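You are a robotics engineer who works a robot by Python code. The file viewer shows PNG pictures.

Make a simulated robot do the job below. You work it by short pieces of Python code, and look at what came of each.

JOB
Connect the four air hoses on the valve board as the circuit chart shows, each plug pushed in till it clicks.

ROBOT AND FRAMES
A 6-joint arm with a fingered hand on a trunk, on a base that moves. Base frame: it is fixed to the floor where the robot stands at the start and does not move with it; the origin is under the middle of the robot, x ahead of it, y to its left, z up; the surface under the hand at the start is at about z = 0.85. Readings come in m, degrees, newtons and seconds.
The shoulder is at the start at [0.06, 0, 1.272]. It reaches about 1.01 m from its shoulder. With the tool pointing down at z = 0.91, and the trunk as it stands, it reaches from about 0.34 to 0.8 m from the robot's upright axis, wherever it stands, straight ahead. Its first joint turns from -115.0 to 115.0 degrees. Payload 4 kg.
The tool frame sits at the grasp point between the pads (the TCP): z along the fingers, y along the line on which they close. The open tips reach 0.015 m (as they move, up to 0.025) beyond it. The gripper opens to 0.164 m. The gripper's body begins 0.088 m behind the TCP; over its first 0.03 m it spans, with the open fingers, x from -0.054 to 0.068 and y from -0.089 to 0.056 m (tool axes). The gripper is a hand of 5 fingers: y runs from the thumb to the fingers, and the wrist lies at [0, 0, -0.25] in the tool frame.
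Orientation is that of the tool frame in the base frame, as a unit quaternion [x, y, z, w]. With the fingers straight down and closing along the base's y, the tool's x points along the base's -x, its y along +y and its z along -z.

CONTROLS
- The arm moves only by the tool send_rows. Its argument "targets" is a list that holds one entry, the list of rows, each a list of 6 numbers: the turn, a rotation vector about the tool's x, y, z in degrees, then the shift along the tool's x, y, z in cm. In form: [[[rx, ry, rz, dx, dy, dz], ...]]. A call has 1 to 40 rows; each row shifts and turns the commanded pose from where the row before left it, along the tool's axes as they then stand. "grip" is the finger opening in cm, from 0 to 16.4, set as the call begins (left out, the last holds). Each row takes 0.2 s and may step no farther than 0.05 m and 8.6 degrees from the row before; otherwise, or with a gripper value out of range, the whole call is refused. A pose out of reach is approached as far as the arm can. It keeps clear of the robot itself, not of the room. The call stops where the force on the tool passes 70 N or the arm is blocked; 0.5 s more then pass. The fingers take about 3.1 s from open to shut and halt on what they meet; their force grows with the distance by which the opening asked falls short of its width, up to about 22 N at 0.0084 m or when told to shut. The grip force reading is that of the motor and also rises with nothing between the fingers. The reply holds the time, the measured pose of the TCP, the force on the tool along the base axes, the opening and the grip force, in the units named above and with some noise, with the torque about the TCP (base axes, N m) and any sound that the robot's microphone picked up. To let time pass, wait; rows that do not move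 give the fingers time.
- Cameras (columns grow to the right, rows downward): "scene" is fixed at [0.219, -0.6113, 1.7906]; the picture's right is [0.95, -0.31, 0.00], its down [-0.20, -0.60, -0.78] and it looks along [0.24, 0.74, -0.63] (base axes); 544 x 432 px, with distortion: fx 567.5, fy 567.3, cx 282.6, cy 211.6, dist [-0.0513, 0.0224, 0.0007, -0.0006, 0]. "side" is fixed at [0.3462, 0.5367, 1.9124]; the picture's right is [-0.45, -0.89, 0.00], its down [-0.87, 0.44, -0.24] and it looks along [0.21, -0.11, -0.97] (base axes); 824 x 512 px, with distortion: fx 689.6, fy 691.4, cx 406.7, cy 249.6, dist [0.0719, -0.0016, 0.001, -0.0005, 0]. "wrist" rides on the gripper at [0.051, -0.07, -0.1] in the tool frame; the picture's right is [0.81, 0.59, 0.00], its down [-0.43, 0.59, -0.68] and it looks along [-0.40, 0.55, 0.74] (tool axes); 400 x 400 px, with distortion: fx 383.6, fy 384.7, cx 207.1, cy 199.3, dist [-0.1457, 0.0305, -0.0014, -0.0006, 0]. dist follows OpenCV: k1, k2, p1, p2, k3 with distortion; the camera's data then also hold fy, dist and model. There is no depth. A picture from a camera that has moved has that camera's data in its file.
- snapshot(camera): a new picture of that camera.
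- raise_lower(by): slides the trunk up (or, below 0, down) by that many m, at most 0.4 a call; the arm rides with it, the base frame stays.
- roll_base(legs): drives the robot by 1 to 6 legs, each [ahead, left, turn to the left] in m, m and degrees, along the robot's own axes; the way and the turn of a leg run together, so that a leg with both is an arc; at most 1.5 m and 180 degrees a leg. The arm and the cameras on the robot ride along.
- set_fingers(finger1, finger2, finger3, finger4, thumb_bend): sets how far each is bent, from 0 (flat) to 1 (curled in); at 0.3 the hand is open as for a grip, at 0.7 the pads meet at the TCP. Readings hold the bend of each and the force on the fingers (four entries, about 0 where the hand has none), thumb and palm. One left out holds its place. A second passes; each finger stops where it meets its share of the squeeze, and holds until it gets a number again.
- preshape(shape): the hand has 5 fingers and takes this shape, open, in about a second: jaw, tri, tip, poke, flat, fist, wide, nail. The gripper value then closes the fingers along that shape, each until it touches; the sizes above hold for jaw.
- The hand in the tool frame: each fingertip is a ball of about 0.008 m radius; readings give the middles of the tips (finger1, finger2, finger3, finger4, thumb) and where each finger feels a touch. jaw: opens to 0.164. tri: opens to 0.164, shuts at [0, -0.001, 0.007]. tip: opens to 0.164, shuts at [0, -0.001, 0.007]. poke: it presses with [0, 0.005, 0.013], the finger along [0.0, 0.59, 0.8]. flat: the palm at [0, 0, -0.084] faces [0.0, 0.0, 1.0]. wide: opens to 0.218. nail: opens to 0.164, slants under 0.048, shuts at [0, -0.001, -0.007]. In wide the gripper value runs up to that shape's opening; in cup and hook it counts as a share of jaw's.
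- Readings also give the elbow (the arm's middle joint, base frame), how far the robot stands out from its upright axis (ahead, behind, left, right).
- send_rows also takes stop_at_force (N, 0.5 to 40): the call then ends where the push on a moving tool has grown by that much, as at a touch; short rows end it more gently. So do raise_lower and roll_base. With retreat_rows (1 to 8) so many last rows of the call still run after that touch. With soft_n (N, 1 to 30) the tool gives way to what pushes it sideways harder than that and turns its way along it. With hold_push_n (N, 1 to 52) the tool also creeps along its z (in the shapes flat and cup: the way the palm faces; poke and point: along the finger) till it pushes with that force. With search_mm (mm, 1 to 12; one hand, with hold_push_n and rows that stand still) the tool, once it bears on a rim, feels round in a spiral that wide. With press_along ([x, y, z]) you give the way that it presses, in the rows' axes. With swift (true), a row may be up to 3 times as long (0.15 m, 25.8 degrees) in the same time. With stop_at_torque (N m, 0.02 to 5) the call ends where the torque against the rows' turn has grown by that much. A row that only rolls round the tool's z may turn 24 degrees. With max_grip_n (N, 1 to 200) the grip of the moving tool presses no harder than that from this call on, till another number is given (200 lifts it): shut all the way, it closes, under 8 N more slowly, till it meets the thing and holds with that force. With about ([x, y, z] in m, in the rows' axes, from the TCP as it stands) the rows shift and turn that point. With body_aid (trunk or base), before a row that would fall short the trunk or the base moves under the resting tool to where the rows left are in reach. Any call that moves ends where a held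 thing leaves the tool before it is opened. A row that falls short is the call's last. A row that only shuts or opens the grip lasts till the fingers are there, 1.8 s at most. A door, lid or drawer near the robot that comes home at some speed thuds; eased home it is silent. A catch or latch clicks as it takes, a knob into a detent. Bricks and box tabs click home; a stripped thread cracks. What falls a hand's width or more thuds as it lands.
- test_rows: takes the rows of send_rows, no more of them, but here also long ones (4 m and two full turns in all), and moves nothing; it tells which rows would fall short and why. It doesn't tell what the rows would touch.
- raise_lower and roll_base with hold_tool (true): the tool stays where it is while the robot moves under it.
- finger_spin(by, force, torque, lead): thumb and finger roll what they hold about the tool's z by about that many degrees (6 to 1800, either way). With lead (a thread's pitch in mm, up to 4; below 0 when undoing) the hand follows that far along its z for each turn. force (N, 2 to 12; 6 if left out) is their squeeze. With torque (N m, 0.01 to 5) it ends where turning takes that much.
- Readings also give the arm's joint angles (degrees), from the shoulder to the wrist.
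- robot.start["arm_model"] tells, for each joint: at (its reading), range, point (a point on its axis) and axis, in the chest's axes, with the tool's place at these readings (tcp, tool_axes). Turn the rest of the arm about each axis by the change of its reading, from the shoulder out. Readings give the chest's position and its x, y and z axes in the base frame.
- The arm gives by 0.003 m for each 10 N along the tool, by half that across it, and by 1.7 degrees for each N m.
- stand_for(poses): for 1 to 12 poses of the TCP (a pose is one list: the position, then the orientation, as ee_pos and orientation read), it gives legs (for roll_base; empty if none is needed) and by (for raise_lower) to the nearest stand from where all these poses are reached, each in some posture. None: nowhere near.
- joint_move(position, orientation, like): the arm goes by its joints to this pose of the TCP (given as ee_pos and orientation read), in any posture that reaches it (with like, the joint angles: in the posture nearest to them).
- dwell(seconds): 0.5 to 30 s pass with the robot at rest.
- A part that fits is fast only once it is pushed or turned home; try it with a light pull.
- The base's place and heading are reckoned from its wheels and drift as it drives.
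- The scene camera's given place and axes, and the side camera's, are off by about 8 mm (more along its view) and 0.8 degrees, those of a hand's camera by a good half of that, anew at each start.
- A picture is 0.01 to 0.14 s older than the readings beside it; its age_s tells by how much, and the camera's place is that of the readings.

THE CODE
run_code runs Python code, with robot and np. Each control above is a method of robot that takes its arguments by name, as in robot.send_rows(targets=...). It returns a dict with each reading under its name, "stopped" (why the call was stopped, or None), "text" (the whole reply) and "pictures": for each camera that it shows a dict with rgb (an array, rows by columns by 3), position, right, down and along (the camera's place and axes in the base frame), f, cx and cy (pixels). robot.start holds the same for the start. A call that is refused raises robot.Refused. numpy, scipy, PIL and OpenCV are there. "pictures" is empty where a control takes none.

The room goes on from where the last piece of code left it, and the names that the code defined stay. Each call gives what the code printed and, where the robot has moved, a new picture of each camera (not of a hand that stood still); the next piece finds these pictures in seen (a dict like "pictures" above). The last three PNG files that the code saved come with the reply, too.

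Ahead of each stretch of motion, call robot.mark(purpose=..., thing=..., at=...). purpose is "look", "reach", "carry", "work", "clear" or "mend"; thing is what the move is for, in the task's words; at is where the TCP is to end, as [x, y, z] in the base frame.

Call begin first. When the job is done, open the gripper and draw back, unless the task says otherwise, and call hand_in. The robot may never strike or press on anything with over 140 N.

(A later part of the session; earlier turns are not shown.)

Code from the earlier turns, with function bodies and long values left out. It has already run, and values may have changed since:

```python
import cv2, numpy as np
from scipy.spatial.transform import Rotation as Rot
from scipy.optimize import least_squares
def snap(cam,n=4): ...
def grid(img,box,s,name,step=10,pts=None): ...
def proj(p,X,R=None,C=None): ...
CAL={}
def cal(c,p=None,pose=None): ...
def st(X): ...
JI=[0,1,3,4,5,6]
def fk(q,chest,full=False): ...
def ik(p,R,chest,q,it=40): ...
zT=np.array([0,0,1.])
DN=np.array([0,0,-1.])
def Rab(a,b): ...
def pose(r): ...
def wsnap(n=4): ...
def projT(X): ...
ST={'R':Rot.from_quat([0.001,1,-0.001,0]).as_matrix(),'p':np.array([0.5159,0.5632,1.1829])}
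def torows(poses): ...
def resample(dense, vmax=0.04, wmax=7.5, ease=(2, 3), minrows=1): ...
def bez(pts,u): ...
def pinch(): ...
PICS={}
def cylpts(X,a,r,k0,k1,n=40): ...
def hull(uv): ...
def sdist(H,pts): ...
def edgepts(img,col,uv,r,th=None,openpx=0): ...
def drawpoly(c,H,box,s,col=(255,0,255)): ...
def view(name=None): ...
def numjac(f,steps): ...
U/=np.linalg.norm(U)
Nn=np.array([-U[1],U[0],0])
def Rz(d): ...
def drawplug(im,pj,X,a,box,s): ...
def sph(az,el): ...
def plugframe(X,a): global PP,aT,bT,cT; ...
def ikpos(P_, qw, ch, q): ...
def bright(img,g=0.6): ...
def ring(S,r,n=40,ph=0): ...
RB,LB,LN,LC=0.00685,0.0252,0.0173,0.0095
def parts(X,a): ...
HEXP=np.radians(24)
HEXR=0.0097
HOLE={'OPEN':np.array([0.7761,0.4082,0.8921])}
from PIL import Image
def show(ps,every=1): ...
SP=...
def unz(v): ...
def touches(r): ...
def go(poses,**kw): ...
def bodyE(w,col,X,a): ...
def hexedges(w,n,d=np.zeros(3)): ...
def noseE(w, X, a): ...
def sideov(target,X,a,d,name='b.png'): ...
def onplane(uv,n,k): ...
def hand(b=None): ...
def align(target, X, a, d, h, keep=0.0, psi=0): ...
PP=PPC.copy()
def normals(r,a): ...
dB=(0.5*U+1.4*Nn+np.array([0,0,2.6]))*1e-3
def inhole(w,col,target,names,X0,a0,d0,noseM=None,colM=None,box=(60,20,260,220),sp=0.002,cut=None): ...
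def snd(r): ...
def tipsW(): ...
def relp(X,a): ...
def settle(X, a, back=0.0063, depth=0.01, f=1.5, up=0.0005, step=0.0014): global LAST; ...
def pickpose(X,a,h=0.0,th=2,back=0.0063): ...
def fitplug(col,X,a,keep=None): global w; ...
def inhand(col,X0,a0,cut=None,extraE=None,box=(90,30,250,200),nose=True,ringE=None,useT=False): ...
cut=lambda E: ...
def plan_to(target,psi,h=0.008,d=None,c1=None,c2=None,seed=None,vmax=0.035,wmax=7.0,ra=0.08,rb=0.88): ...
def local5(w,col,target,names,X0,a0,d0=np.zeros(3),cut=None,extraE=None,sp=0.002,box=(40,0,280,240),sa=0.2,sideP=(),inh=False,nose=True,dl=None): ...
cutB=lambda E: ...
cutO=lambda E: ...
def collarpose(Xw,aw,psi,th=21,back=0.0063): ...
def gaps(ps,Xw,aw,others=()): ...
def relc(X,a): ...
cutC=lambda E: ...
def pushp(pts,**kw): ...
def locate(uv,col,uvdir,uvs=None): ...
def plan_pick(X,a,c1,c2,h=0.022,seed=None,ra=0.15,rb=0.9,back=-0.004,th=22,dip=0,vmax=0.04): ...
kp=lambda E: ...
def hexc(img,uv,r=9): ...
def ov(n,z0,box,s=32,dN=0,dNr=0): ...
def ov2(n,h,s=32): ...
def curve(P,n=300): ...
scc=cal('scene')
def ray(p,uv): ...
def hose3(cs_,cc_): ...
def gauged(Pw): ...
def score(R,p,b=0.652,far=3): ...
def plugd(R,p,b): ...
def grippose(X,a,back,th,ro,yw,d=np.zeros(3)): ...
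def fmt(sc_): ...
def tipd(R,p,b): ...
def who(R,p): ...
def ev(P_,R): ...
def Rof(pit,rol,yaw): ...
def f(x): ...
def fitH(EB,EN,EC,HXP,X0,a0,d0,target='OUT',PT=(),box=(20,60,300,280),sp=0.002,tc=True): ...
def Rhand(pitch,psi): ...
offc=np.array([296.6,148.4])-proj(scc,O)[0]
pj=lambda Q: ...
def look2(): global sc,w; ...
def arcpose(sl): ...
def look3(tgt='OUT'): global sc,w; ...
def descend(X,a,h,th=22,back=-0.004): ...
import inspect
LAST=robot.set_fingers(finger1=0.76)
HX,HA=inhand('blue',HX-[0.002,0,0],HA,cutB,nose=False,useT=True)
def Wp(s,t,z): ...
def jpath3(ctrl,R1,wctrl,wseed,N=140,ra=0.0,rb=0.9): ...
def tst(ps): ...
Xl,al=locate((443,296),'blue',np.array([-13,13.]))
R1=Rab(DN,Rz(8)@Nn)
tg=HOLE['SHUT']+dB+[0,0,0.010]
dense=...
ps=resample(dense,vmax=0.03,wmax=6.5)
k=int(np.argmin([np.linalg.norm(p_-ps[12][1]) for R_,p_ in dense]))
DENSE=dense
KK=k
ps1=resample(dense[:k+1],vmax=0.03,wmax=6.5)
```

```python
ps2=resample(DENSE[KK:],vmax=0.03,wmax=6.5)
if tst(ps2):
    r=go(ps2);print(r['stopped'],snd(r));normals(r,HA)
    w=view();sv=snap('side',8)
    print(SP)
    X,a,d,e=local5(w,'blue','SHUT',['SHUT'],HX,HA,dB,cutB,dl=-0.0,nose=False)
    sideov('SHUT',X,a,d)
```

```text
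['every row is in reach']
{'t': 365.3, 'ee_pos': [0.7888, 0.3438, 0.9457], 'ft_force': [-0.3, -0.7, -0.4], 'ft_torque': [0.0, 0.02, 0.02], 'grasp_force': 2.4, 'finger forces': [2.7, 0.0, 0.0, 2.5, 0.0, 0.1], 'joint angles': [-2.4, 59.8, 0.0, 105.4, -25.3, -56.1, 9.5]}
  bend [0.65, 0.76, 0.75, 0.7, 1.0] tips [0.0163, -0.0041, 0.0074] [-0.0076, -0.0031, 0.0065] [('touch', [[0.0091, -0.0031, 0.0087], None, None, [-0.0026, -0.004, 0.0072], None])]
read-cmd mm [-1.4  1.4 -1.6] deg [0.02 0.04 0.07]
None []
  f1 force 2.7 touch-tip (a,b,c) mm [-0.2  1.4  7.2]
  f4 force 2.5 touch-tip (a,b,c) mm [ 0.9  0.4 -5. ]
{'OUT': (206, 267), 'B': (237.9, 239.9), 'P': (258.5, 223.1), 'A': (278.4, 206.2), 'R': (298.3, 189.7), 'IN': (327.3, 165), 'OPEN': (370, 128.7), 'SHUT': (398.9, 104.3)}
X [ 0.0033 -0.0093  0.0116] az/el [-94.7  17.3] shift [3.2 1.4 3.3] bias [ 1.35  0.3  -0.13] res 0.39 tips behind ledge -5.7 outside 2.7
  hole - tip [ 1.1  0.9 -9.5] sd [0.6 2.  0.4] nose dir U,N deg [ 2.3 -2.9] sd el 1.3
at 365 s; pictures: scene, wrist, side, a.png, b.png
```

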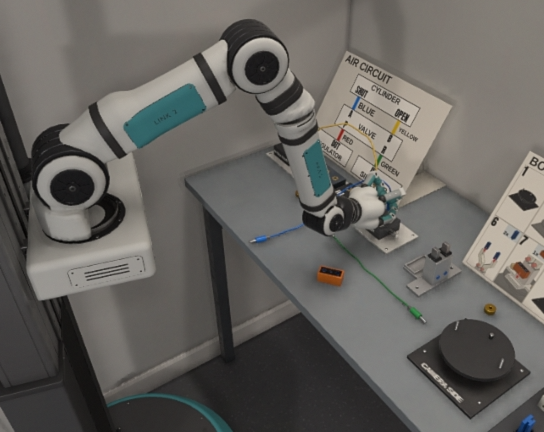

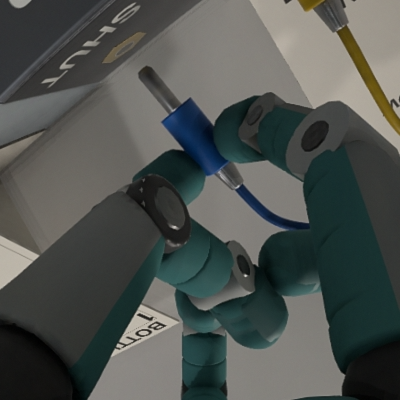

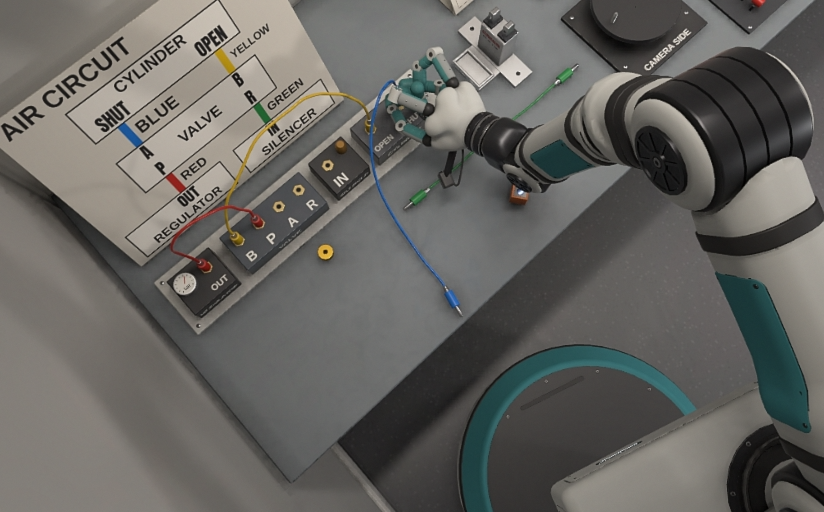

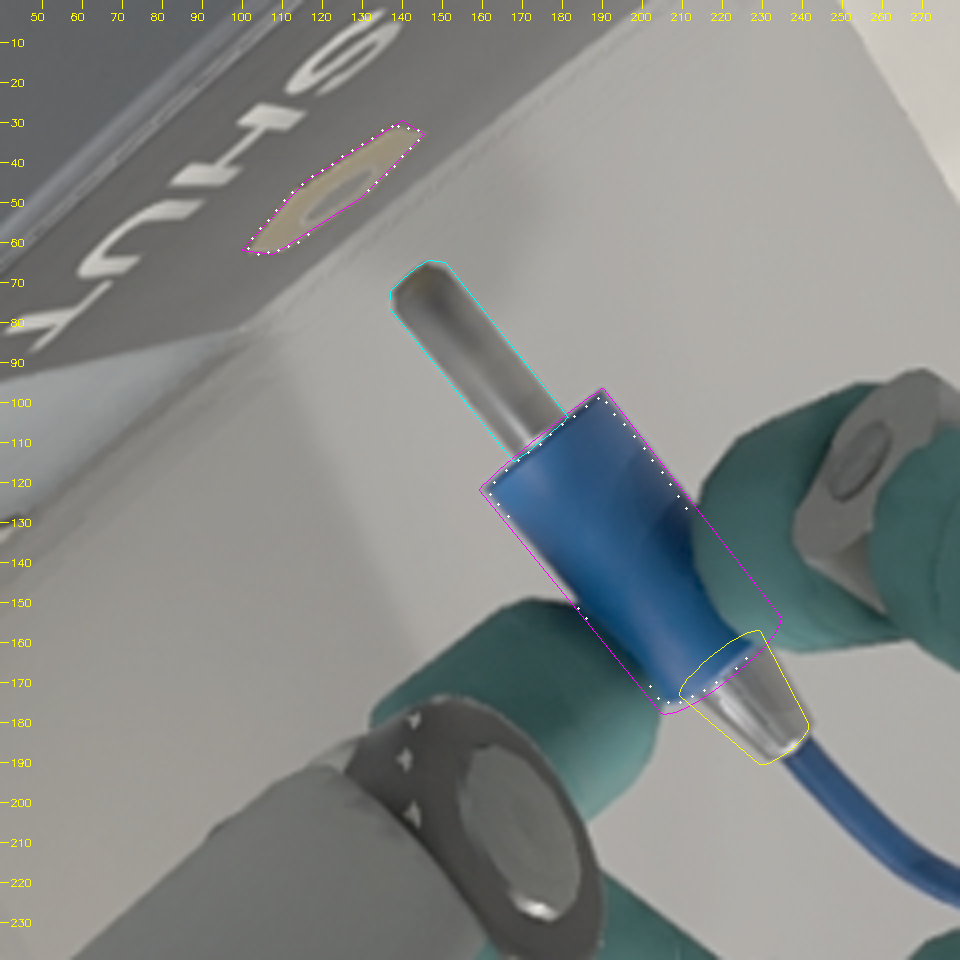

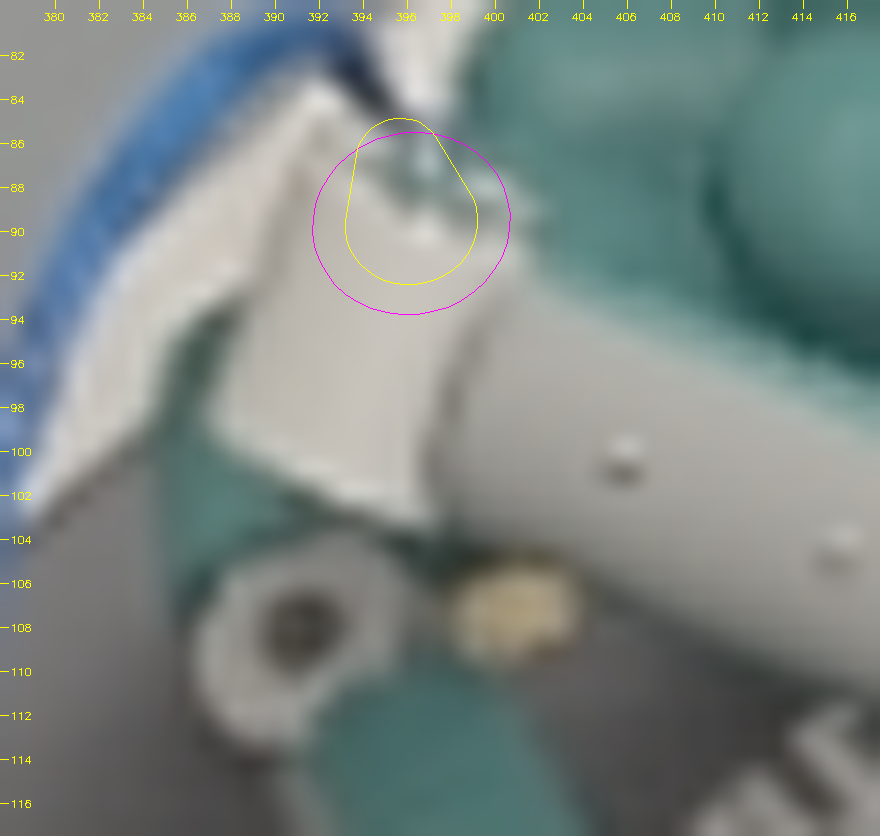

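```python
HX0,HA0=HX.copy(),HA.copy()
sc=snap('scene',24);c_=(proj(scc,HOLE['SHUT'])[0]+offc).round().astype(int);print(c_,offc)
box=(c_[0]-20,c_[1]-28,c_[0]+20,c_[1]+12);im=grid(bright(sc['rgb'],0.55),box,20,None,2)
im2=im.copy();drawplug(im2,lambda Q:proj(scc,ST['p']-d+Q@w['est'][0].T)+offc,X,a,box,20)
drawpoly(im2,proj(scc,ring(HOLE['SHUT'],HEXR,6,HEXP))+offc,box,20)
Image.fromarray(np.hstack([im,im2])).save('b.png')
Image.fromarray(grid(bright(w['rgb'],0.6),(0,0,400,250),3,None,20)).save('c.png')
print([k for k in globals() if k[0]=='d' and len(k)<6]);print(list(PICS.keys()))
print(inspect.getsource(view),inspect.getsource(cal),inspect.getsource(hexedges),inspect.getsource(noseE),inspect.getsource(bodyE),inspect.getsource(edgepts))
```

```text
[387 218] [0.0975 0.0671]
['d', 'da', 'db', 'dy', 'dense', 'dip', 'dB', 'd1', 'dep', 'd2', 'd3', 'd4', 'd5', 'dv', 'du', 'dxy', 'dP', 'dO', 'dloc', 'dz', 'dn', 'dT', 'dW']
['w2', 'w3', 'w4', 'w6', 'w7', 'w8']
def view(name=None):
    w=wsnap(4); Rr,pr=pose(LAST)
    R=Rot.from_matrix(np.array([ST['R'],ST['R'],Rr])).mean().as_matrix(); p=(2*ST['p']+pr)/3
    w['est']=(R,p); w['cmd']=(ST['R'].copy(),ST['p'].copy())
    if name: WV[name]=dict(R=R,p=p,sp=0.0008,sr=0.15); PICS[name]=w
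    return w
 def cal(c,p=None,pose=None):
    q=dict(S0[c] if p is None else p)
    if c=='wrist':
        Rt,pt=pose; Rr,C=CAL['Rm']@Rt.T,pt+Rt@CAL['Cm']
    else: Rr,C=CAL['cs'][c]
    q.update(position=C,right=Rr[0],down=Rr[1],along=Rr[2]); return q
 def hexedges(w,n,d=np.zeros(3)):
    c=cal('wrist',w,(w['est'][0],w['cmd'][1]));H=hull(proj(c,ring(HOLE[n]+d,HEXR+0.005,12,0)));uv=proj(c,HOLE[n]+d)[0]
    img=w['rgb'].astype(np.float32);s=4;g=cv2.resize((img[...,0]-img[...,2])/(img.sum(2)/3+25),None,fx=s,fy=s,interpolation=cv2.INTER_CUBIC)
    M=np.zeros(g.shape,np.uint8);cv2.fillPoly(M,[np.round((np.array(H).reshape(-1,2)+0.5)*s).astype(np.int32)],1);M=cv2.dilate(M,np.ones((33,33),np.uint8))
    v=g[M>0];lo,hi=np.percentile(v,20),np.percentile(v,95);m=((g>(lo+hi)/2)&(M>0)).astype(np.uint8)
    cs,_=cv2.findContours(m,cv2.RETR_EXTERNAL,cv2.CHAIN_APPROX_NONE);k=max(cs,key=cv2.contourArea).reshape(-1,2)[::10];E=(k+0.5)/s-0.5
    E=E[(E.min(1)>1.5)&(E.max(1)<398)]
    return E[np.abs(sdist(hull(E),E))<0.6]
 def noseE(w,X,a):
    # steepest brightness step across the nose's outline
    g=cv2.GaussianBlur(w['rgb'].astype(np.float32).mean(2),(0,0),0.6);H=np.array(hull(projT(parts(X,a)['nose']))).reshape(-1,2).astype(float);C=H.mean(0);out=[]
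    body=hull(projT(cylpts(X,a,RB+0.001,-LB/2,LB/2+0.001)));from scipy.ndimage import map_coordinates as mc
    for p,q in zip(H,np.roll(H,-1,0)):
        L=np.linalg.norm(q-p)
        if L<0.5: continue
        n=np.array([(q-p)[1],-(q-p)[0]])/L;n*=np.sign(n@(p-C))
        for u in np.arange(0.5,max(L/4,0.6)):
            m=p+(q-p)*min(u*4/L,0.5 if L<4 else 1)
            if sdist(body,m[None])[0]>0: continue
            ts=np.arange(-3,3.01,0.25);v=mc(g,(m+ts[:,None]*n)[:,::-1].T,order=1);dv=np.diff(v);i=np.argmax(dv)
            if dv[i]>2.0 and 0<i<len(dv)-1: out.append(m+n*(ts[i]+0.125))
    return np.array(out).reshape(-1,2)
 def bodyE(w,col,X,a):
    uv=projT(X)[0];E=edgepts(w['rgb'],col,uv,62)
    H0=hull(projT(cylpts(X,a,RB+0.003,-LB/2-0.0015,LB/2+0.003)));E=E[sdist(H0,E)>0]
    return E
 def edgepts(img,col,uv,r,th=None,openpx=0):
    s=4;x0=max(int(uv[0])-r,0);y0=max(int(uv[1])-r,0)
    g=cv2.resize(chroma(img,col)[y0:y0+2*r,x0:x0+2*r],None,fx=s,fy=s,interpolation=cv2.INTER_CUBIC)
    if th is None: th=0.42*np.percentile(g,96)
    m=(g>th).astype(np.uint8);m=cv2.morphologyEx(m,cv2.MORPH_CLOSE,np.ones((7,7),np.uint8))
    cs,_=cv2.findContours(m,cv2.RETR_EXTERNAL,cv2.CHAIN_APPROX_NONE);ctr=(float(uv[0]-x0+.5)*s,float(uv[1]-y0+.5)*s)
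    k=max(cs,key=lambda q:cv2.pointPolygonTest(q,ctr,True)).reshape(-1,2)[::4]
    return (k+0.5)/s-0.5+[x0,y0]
at 365 s; pictures: b.png, c.png
```

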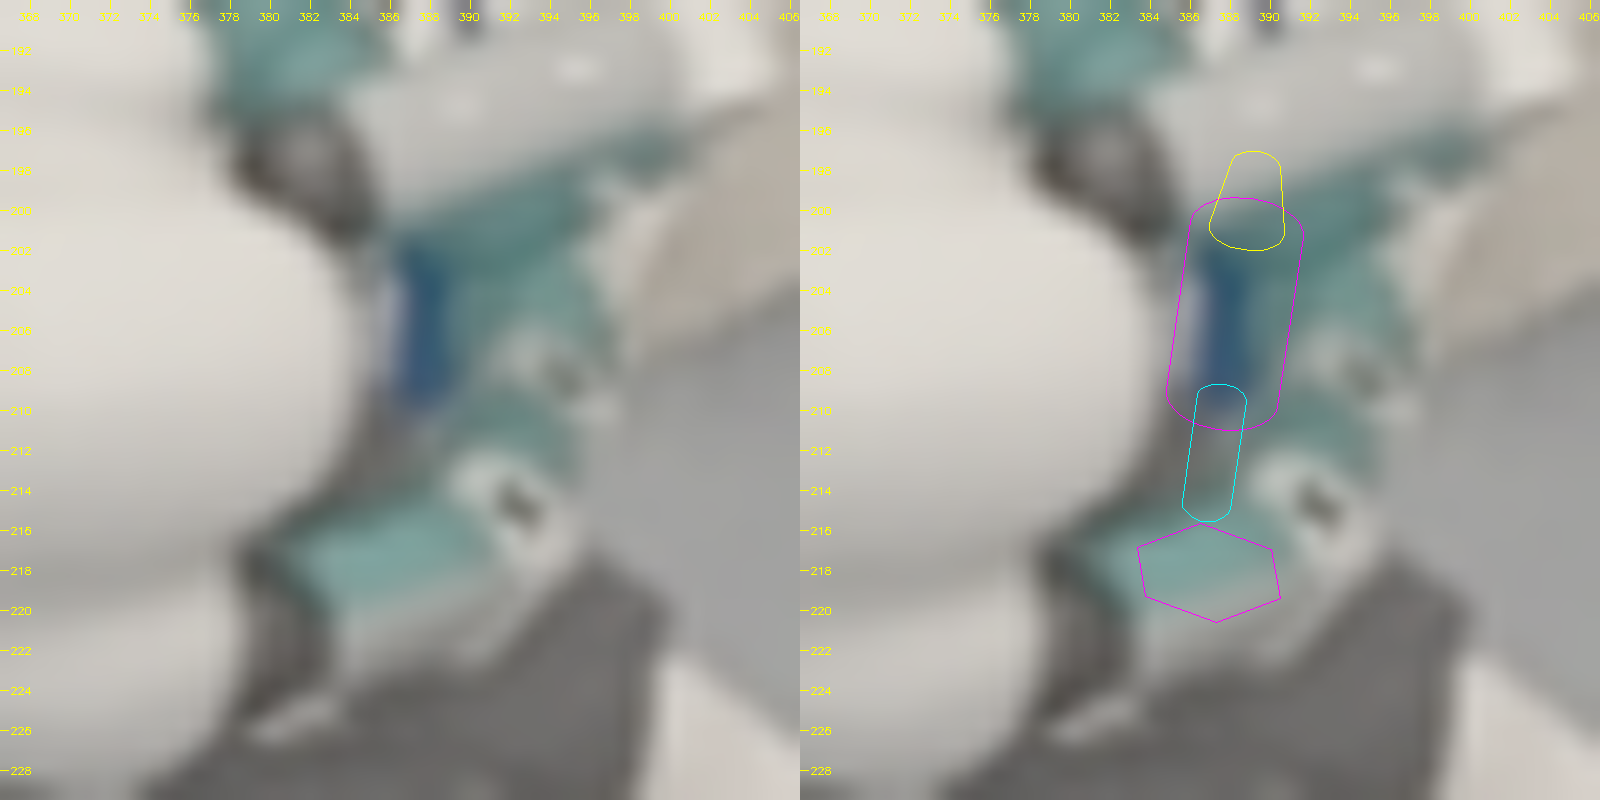

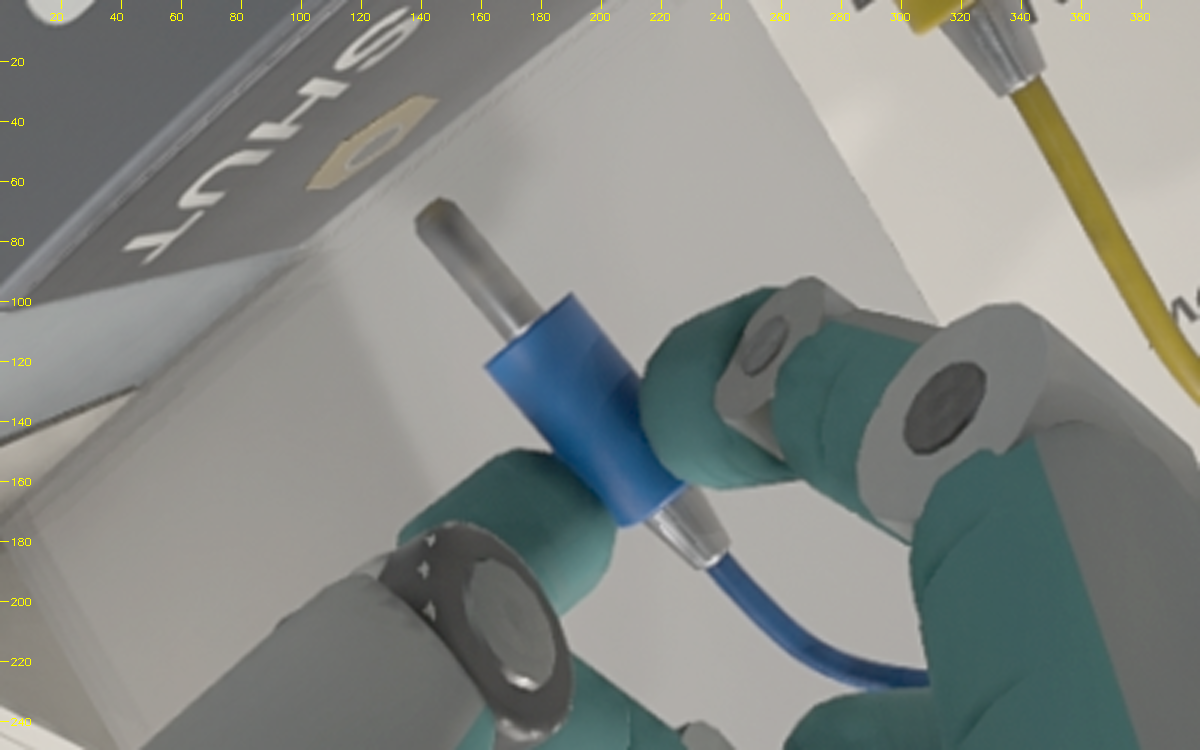

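```python
w=wsnap(16);Rr,pr=pose(LAST);w['est']=(Rot.from_matrix(np.array([ST['R'],ST['R'],Rr])).mean().as_matrix(),(2*ST['p']+pr)/3);w['cmd']=(ST['R'].copy(),ST['p'].copy())
c=cal('wrist',w,(w['est'][0],w['cmd'][1]))
box=(280,0,370,60);im=grid(bright(w['rgb'],0.7),box,13,None,5)
Xo=HOLE['OPEN']+d+[0,0,LB/2];Po=parts(Xo,DN)
for n in ('body','collar'): drawpoly(im,hull(proj(c,Po[n])),box,13)
Image.fromarray(im).save('a.png')
box=(90,20,170,90);im=grid(bright(w['rgb'],0.6),box,14,None,5);drawpoly(im,proj(c,ring(HOLE['SHUT']+d,HEXR,6,HEXP)),box,14);drawpoly(im,proj(c,ring(HOLE['SHUT']+d,0.0033,24,0)),box,14);Image.fromarray(im).save('b.png')
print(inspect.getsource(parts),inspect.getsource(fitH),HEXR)
```

```text
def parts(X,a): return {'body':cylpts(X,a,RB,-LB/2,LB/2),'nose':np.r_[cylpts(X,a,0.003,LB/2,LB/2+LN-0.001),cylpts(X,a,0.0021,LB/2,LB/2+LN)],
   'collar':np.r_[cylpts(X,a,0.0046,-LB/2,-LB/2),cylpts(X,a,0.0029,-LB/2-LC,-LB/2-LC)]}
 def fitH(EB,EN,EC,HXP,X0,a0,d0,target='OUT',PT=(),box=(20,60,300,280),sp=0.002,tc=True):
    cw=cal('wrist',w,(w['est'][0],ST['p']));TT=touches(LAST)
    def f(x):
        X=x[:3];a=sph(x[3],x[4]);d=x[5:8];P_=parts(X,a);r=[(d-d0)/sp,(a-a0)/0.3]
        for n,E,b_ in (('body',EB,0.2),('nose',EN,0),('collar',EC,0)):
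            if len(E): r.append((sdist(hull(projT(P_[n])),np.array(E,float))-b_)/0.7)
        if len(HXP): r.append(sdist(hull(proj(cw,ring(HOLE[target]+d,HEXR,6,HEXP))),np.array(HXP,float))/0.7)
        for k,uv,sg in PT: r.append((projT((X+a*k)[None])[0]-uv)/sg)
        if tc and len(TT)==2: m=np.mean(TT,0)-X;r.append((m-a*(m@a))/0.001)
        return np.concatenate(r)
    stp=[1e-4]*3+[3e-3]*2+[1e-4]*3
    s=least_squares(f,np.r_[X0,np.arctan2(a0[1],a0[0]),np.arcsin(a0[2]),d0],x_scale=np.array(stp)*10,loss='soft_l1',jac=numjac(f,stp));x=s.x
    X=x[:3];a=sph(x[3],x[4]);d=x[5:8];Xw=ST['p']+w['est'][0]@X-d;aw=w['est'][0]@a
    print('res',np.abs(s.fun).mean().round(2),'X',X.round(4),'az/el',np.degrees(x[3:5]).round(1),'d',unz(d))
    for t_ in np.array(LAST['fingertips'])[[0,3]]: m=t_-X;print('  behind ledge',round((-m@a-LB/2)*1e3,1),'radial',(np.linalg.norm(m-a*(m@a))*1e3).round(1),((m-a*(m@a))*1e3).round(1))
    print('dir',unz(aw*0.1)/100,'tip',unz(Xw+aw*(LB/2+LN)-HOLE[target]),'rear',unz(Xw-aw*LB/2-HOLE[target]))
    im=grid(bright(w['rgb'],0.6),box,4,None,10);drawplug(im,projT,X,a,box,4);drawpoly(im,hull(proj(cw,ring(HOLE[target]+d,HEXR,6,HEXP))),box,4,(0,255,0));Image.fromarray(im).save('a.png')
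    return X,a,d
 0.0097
at 365 s; pictures: a.png, b.png
```

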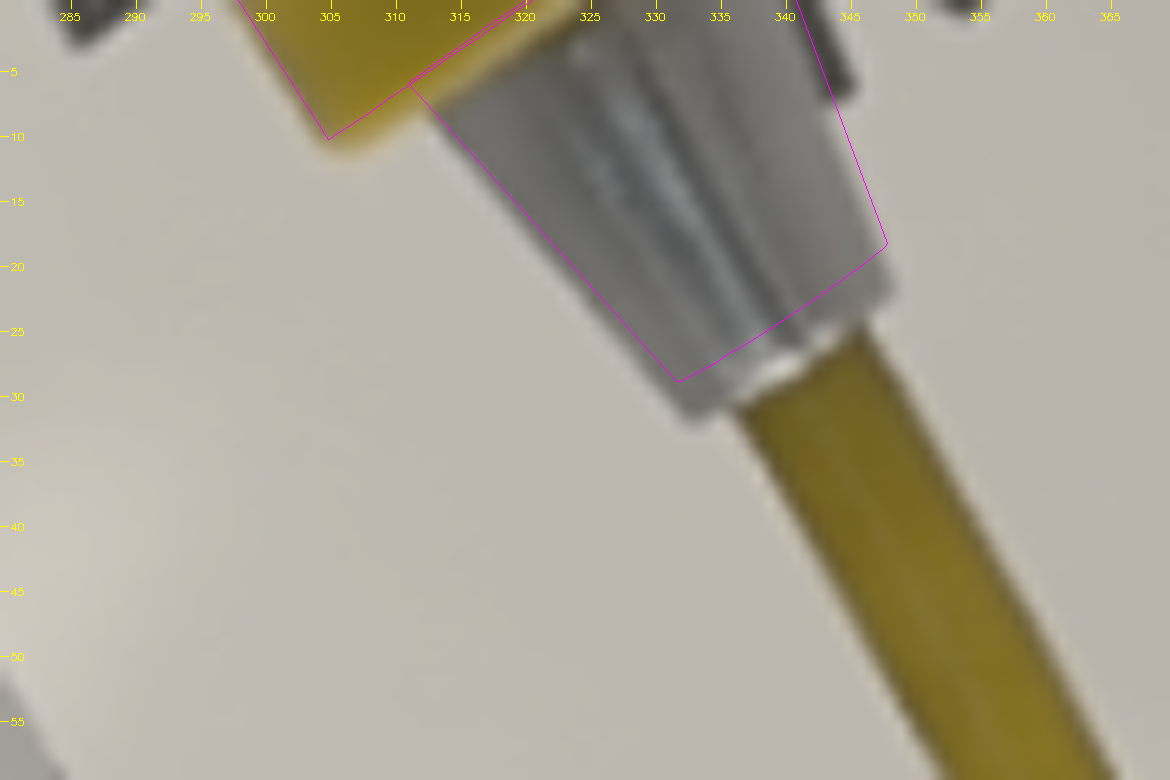

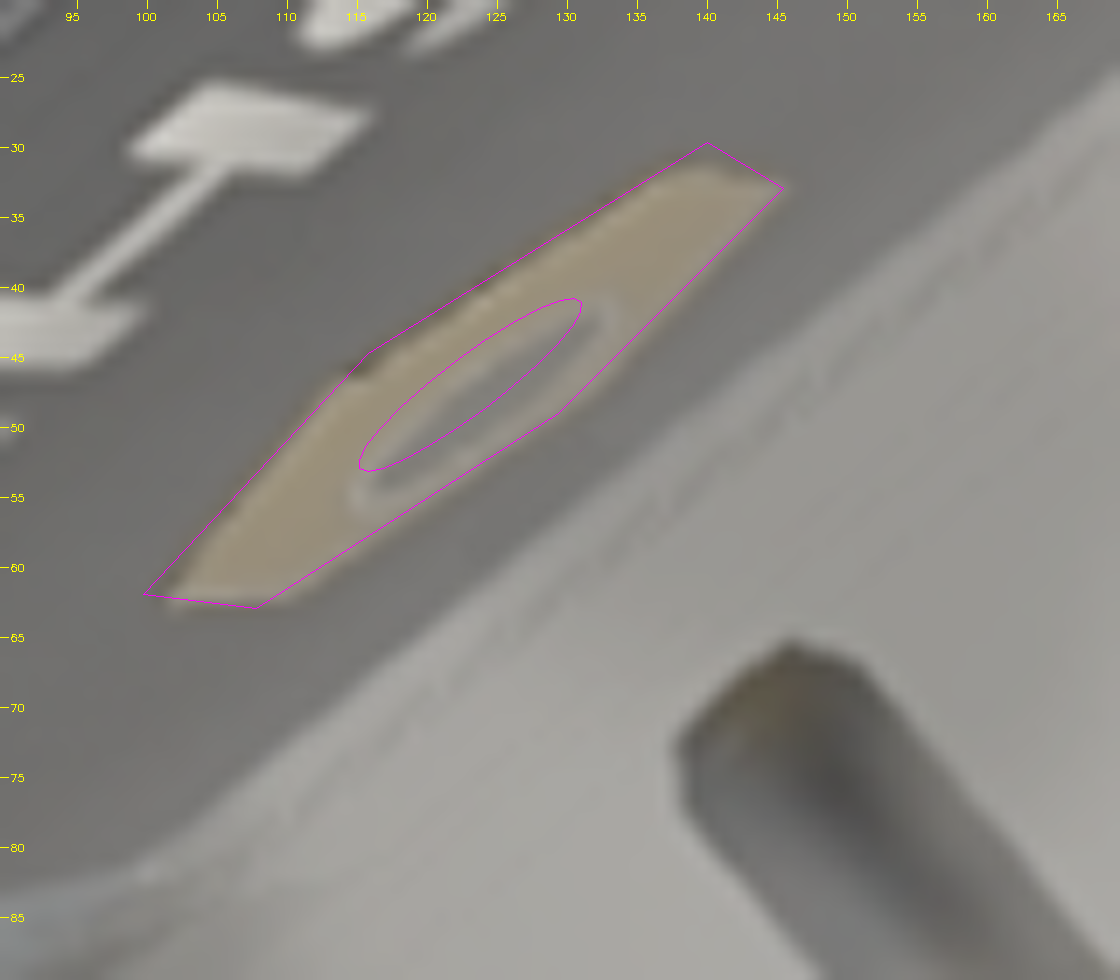

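```python
def fixel(X,a,el):
    tips=np.array(LAST['fingertips'])[[0,3]].mean(0);piv=X+a*((tips-X)@a)
    a2=sph(np.arctan2(a[1],a[0]),np.radians(el));return piv+a2*((X-piv)@a),a2
dS=d+0.8e-3*Nn+0.35e-3*U
robot.mark(purpose='carry',thing='blue hose plug',at=[float(v) for v in ST['p']+[0,0,-0.012]])
r=pushp([(0.5,0,-2.5),(0.8,0,-5.5),(0.8,0,-7.2)])
w=view();X,a,d,e=local5(w,'blue','SHUT',['SHUT'],HX,HA,dS,cutB,dl=-0.0,nose=True,sp=0.001)
box=(100,30,190,110);im=grid(bright(w['rgb'],0.6),box,12,None,5);Image.fromarray(im).save('b.png')
```

```text
{'t': 366.4, 'ee_pos': [0.791, 0.3425, 0.9388], 'ft_force': [-0.3, 0.0, -0.7], 'mean force': [0.05, 0.34, -0.67], 'ft_torque': [-0.02, -0.02, -0.01], 'grasp_force': 2.2, 'finger forces': [2.6, 0.0, 0.1, 2.4, 0.1, 0.0], 'joint angles': [-2.3, 61.0, 0.0, 104.4, -25.3, -56.2, 9.4]}
  bend [0.65, 0.76, 0.75, 0.7, 1.0] tips [0.0163, -0.0041, 0.0074] [-0.0076, -0.0031, 0.0065] [('touch', [[0.0101, -0.0021, 0.0071], None, None, [-0.0015, -0.0039, 0.008], None])]
read-cmd mm [ 0.5  0.9 -1.3] deg [-0.01  0.17  0.09]
F (U,N,z) [-0.3  0.1 -0.7] []
  f1 force 2.6 touch-tip (a,b,c) mm [-1.7  0.3  6.3]
  f4 force 2.4 touch-tip (a,b,c) mm [ 1.   1.2 -6.1]
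X [ 0.0036 -0.0097  0.0107] az/el [-92.7  17. ] shift [3.8 2.3 3.3] bias [ 1.82 -0.04 -0.14] res 0.67 tips behind ledge -5.6 outside 1.8
  hole - tip [ 2.   3.  -2.2] sd [0.4 1.2 0.2] nose dir U,N deg [ 0.4 -3.5] sd el 1.2
at 366 s; pictures: scene, wrist, side, a.png, b.png
```

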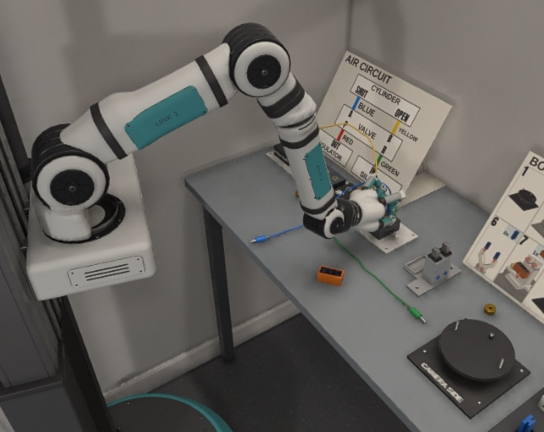

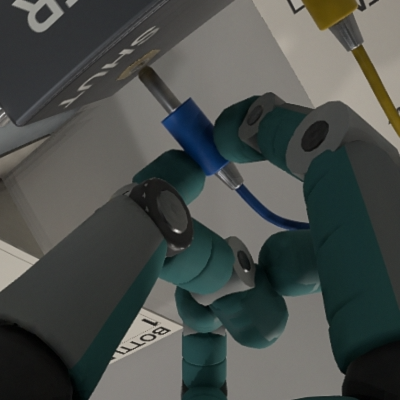

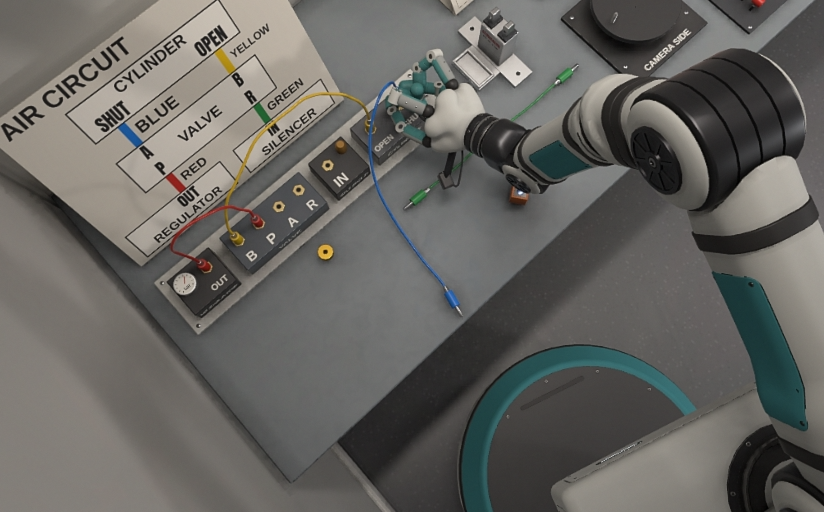

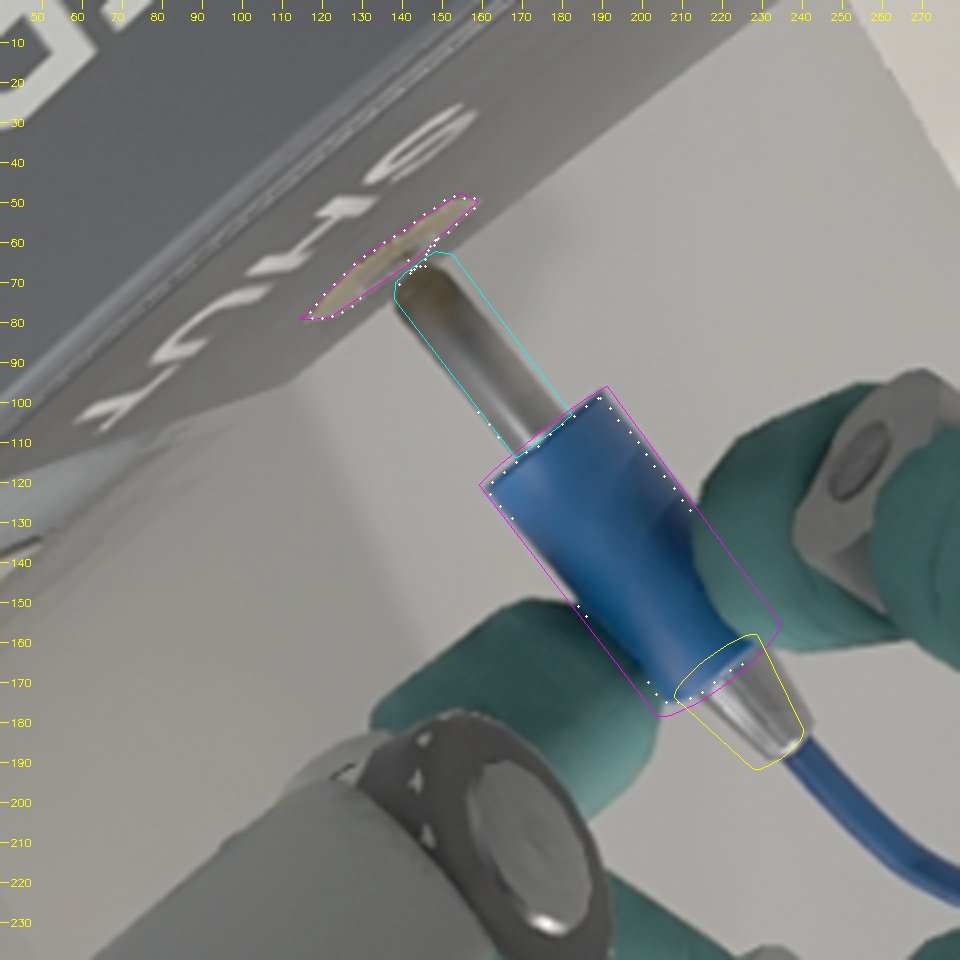

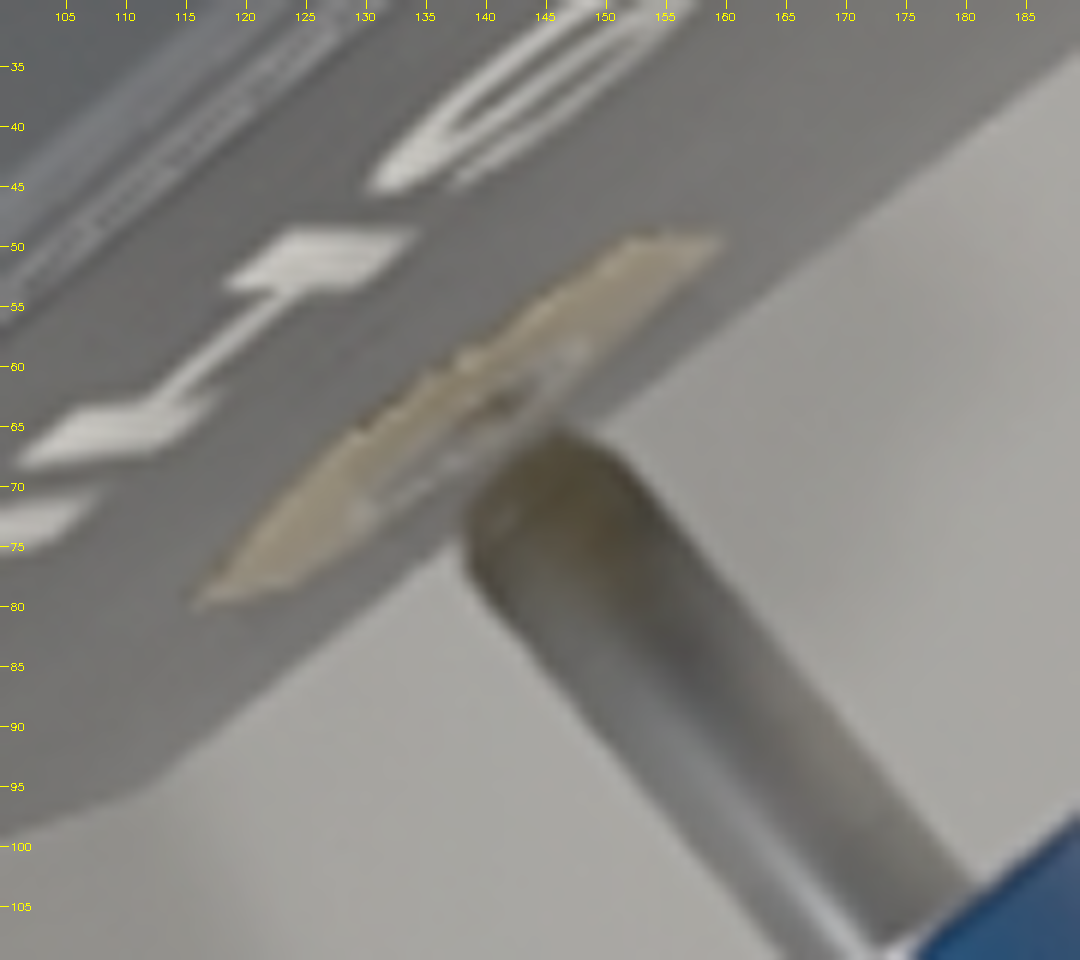

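```python
from scipy.ndimage import map_coordinates as mc
def gradE(img,H,keep=None,rng=3,step=3,thr=3.0):
    # strongest colour step across each side of the outline H
    g=cv2.GaussianBlur(img.astype(np.float32),(0,0),0.5);H=np.array(H).reshape(-1,2).astype(float);C=H.mean(0);out=[]
    seg=np.roll(H,-1,0)-H;Ls=np.linalg.norm(seg,axis=1);cum=np.r_[0,np.cumsum(Ls)]
    for s_ in np.arange(1,cum[-1],step):
        i=np.searchsorted(cum,s_)-1;m=H[i]+seg[i]*(s_-cum[i])/Ls[i];n=np.array([seg[i][1],-seg[i][0]])/Ls[i];n*=np.sign(n@(m-C))
        if m.min()<4 or m.max()>395 or (keep is not None and not keep(m)): continue
        ts=np.arange(-rng,rng+.01,0.25);v=np.array([mc(g[...,k],(m+ts[:,None]*n)[:,::-1].T,order=3) for k in range(3)]);dv=np.linalg.norm(np.diff(v,axis=1),axis=0);j=np.argmax(dv)
        if dv[j]>thr and 0<j<len(dv)-1:
            o=0.5*(dv[j-1]-dv[j+1])/(dv[j-1]-2*dv[j]+dv[j+1]);out.append(m+n*(ts[j]+0.125+0.25*o))
    return np.array(out).reshape(-1,2)
w=wsnap(16);Rr,pr=pose(LAST);w['est']=(Rot.from_matrix(np.array([ST['R'],ST['R'],Rr])).mean().as_matrix(),(2*ST['p']+pr)/3);w['cmd']=(ST['R'].copy(),ST['p'].copy())
def fit6(target,seated,X0,a0,d0,keepB,keepN,keepC,names=None,sp=0.003,sel=None,box=(90,0,400,210),ringP=None):
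    Rt,pt=w['est'][0],w['cmd'][1];c=cal('wrist',w,(Rt,pt));X,a,d=X0,a0,d0;img=w['rgb']
    HE={n:hexedges(w,n,d0) for n in (names if names is not None else [target])};TT=touches(LAST);mid=np.mean(TT,0)
    for it in range(2):
        P_=parts(X,a);Hb=hull(projT(cylpts(X,a,RB+0.0007,-LB/2-0.0007,LB/2+0.0007)));Hn=hull(projT(cylpts(X,a,0.0037,LB/2,LB/2+LN)));Hc=hull(projT(cylpts(X,a,0.005,-LB/2-LC,-LB/2)))
        ins=lambda H,m:sdist(H,m[None])[0]>0
        ed={'body':gradE(img,hull(projT(P_['body'])),lambda m:keepB(m) and not ins(Hn,m) and not ins(Hc,m)),
            'nose':gradE(img,hull(projT(P_['nose'])),lambda m:keepN(m) and not ins(Hb,m),step=2),
            'collar':gradE(img,hull(projT(P_['collar'])),lambda m:keepC(m) and not ins(Hb,m),thr=2)}
        SE=[]
        for n,kp in seated.items():
            Po=parts(HOLE[n]+d+[0,0,LB/2+0.0005],DN);SE.append((n,gradE(img,hull(proj(c,Po['body'])),kp,rng=4)))
        def f(x):
            X=x[:3];a=sph(x[3],x[4]);d=x[5:8];P_=parts(X,a);Rw=Rot.from_rotvec(x[8:11]).as_matrix();T=lambda Q:proj(c,(Q-HOLE[target])@Rw.T+HOLE[target]+d)
            r=[(sdist(hull(projT(P_[n])),E)-x[11])/0.6 for n,E in ed.items() if len(E)]
            m=mid-X;m=m-a*(m@a);r.append(m/0.0008);r.append((a-a0)/0.2)
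            for n,E in HE.items(): r.append((sdist(hull(T(ring(HOLE[n],HEXR,6,HEXP))),E)-x[12])/1.2)
            for n,E in SE: r.append((sdist(hull(T(cylpts(HOLE[n]+[0,0,LB/2+x[13]],DN,RB,-LB/2,LB/2))),E)-x[11])/1.0)
            r.append((d-d0)/sp);r.append(x[8:11]/0.005);r.append(x[11:13]/0.4);r.append([(x[13]-0.0005)/0.0005]);return np.concatenate(r)
        stp=[1e-4]*3+[3e-3]*2+[1e-4]*3+[1e-3]*3+[0.1]*2+[1e-4]
        s=least_squares(f,np.r_[X,np.arctan2(a[1],a[0]),np.arcsin(a[2]),d,0,0,0,0,0,0.0005],x_scale=np.array(stp)*10,loss='soft_l1',f_scale=1.0,jac=numjac(f,stp));x=s.x
        X=x[:3];a=sph(x[3],x[4]);d=x[5:8]
    def g(x): return HOLE[target]+x[5:8]-(pt+Rt@(x[:3]+sph(x[3],x[4])*(LB/2+LN)))
    Jg=np.array([U,Nn,[0,0,1]])@numjac(g,stp)(x);C=np.linalg.inv(s.jac.T@s.jac);e=g(x);aw=Rt@a;tips=np.array(LAST['fingertips'])[[0,3]].mean(0);b=zT-a*(a@zT);b/=np.linalg.norm(b)
    print('X',X.round(4),'az/el',np.degrees(x[3:5]).round(1),'d',unz(d),'bias',x[11:13].round(2),'res',np.abs(s.fun).mean().round(2),'behind %.1f outside %.1f'%(((X-tips)@a-LB/2)*1e3,(X-tips)@b*1e3))
    print('  hole - tip',unz(e),'sd',(np.sqrt(np.diag(Jg@C@Jg.T))*1e3).round(1),'nose dir U,N',np.degrees(np.arcsin([aw@U,aw@Nn])).round(1),'sd el',np.degrees(np.sqrt(C[4,4])).round(1))
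    im=grid(bright(img),box,4,None,10);drawplug(im,projT,X,a,box,4);Rw=Rot.from_rotvec(x[8:11]).as_matrix();T=lambda Q:proj(c,(Q-HOLE[target])@Rw.T+HOLE[target]+d)
    for n in HE: drawpoly(im,hull(T(ring(HOLE[n],HEXR,6,HEXP))),box,4)
    for n,E in SE: drawpoly(im,hull(T(cylpts(HOLE[n]+[0,0,LB/2+x[13]],DN,RB,-LB/2,LB/2))),box,4)
    for q in np.concatenate(list(HE.values())+list(ed.values())+[E for n,E in SE]): cv2.circle(im,tuple(np.round((q-box[:2]+0.5)*4).astype(int).tolist()),1,(255,255,255),-1)
    Image.fromarray(im).save('a.png');return X,a,d,e
kB=lambda m:not((m[0]>200 and 126<m[1]<163) or (m[1]>148 and m[0]<207));kAll=lambda m:True
X,a,d,e=fit6('SHUT',{'OPEN':lambda m:not(322<m[0]<353 and m[1]>10)},np.array([0.0033,-0.0093,0.0116]),sph(np.radians(-94.7),np.radians(19)),dS,kB,kAll,lambda m:m[1]<186 or m[0]<232)
```

```text
X [ 0.0039 -0.0096  0.011 ] az/el [-97.   20.3] d [3.5 1.  3.4] bias [ 0.66 -0.07] res 0.29 behind -5.5 outside 1.7
  hole - tip [ 0.2 -0.5 -2.1] sd [0.2 1.  0.1] nose dir U,N [3.9 0.3] sd el 0.8
at 366 s; pictures: a.png
```

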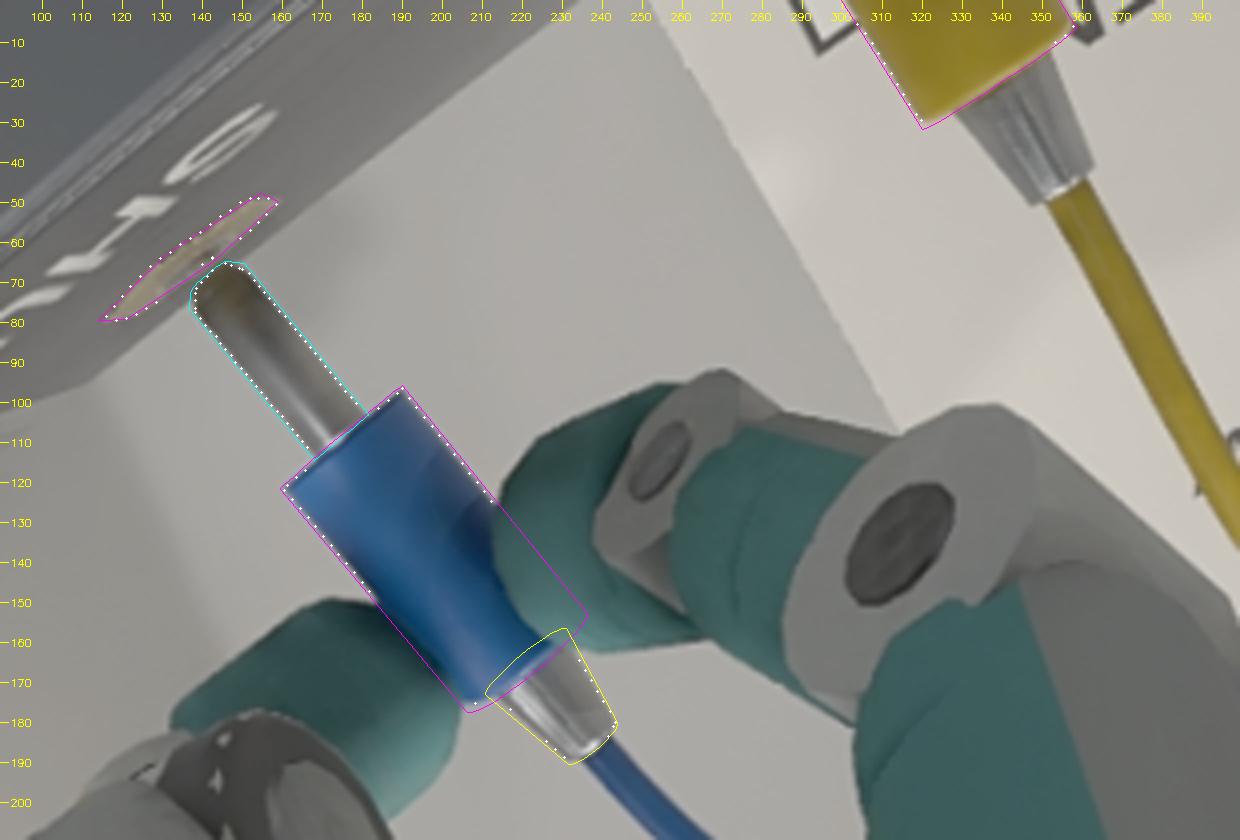

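```python
HX,HA,dS=X,a,d
r=pushp([(0,-0.2,-2.2),(0,-0.2,-4.2)])
def wv(n=12):
    global w
    w=wsnap(n);Rr,pr=pose(LAST);w['est']=(Rot.from_matrix(np.array([ST['R'],ST['R'],Rr])).mean().as_matrix(),(2*ST['p']+pr)/3);w['cmd']=(ST['R'].copy(),ST['p'].copy())
wv();box=(110,40,200,120);Image.fromarray(grid(bright(w['rgb'],0.6),box,11,None,5)).save('b.png')
X,a,d,e=fit6('SHUT',{'OPEN':lambda m:not(330<m[0]<361 and m[1]>20)},HX,HA,dS,kB,lambda m:m[1]>82,lambda m:m[1]<186 or m[0]<232)
```

```text
{'t': 367.3, 'ee_pos': [0.7892, 0.3429, 0.9344], 'ft_force': [0.1, -0.6, 2.3], 'mean force': [-0.47, 0.02, 2.47], 'ft_torque': [0.0, -0.03, 0.01], 'grasp_force': 2.6, 'finger forces': [2.8, 0.0, 0.1, 2.7, 0.0, 0.0], 'joint angles': [-2.3, 61.6, 0.0, 104.1, -25.2, -56.5, 9.3]}
  bend [0.66, 0.76, 0.75, 0.7, 1.0] tips [0.0166, -0.0028, 0.007] [-0.0083, -0.0016, 0.0065] [('touch', [[0.0106, -0.0016, 0.0073], None, None, [-0.0018, -0.0022, 0.0075], None])]
read-cmd mm [-1.1  1.3 -1.5] deg [0.02 0.04 0.07]
F (U,N,z) [-0.2 -0.4  2.5] []
  f1 force 2.8 touch-tip (a,b,c) mm [-0.3  0.4  6.1]
  f4 force 2.7 touch-tip (a,b,c) mm [ 0.2  1.  -6.5]
X [ 0.0038 -0.0075  0.0114] az/el [-98.7  20.4] d [ 4.  -1.3  4.2] bias [ 0.53 -4.37] res 0.46 behind -6.0 outside 2.5
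  hole - tip [-0.2 -4.   1. ] sd [0.5 1.9 0.3] nose dir U,N [5.5 0.8] sd el 1.5
at 367 s; pictures: scene, wrist, side, b.png, a.png
```

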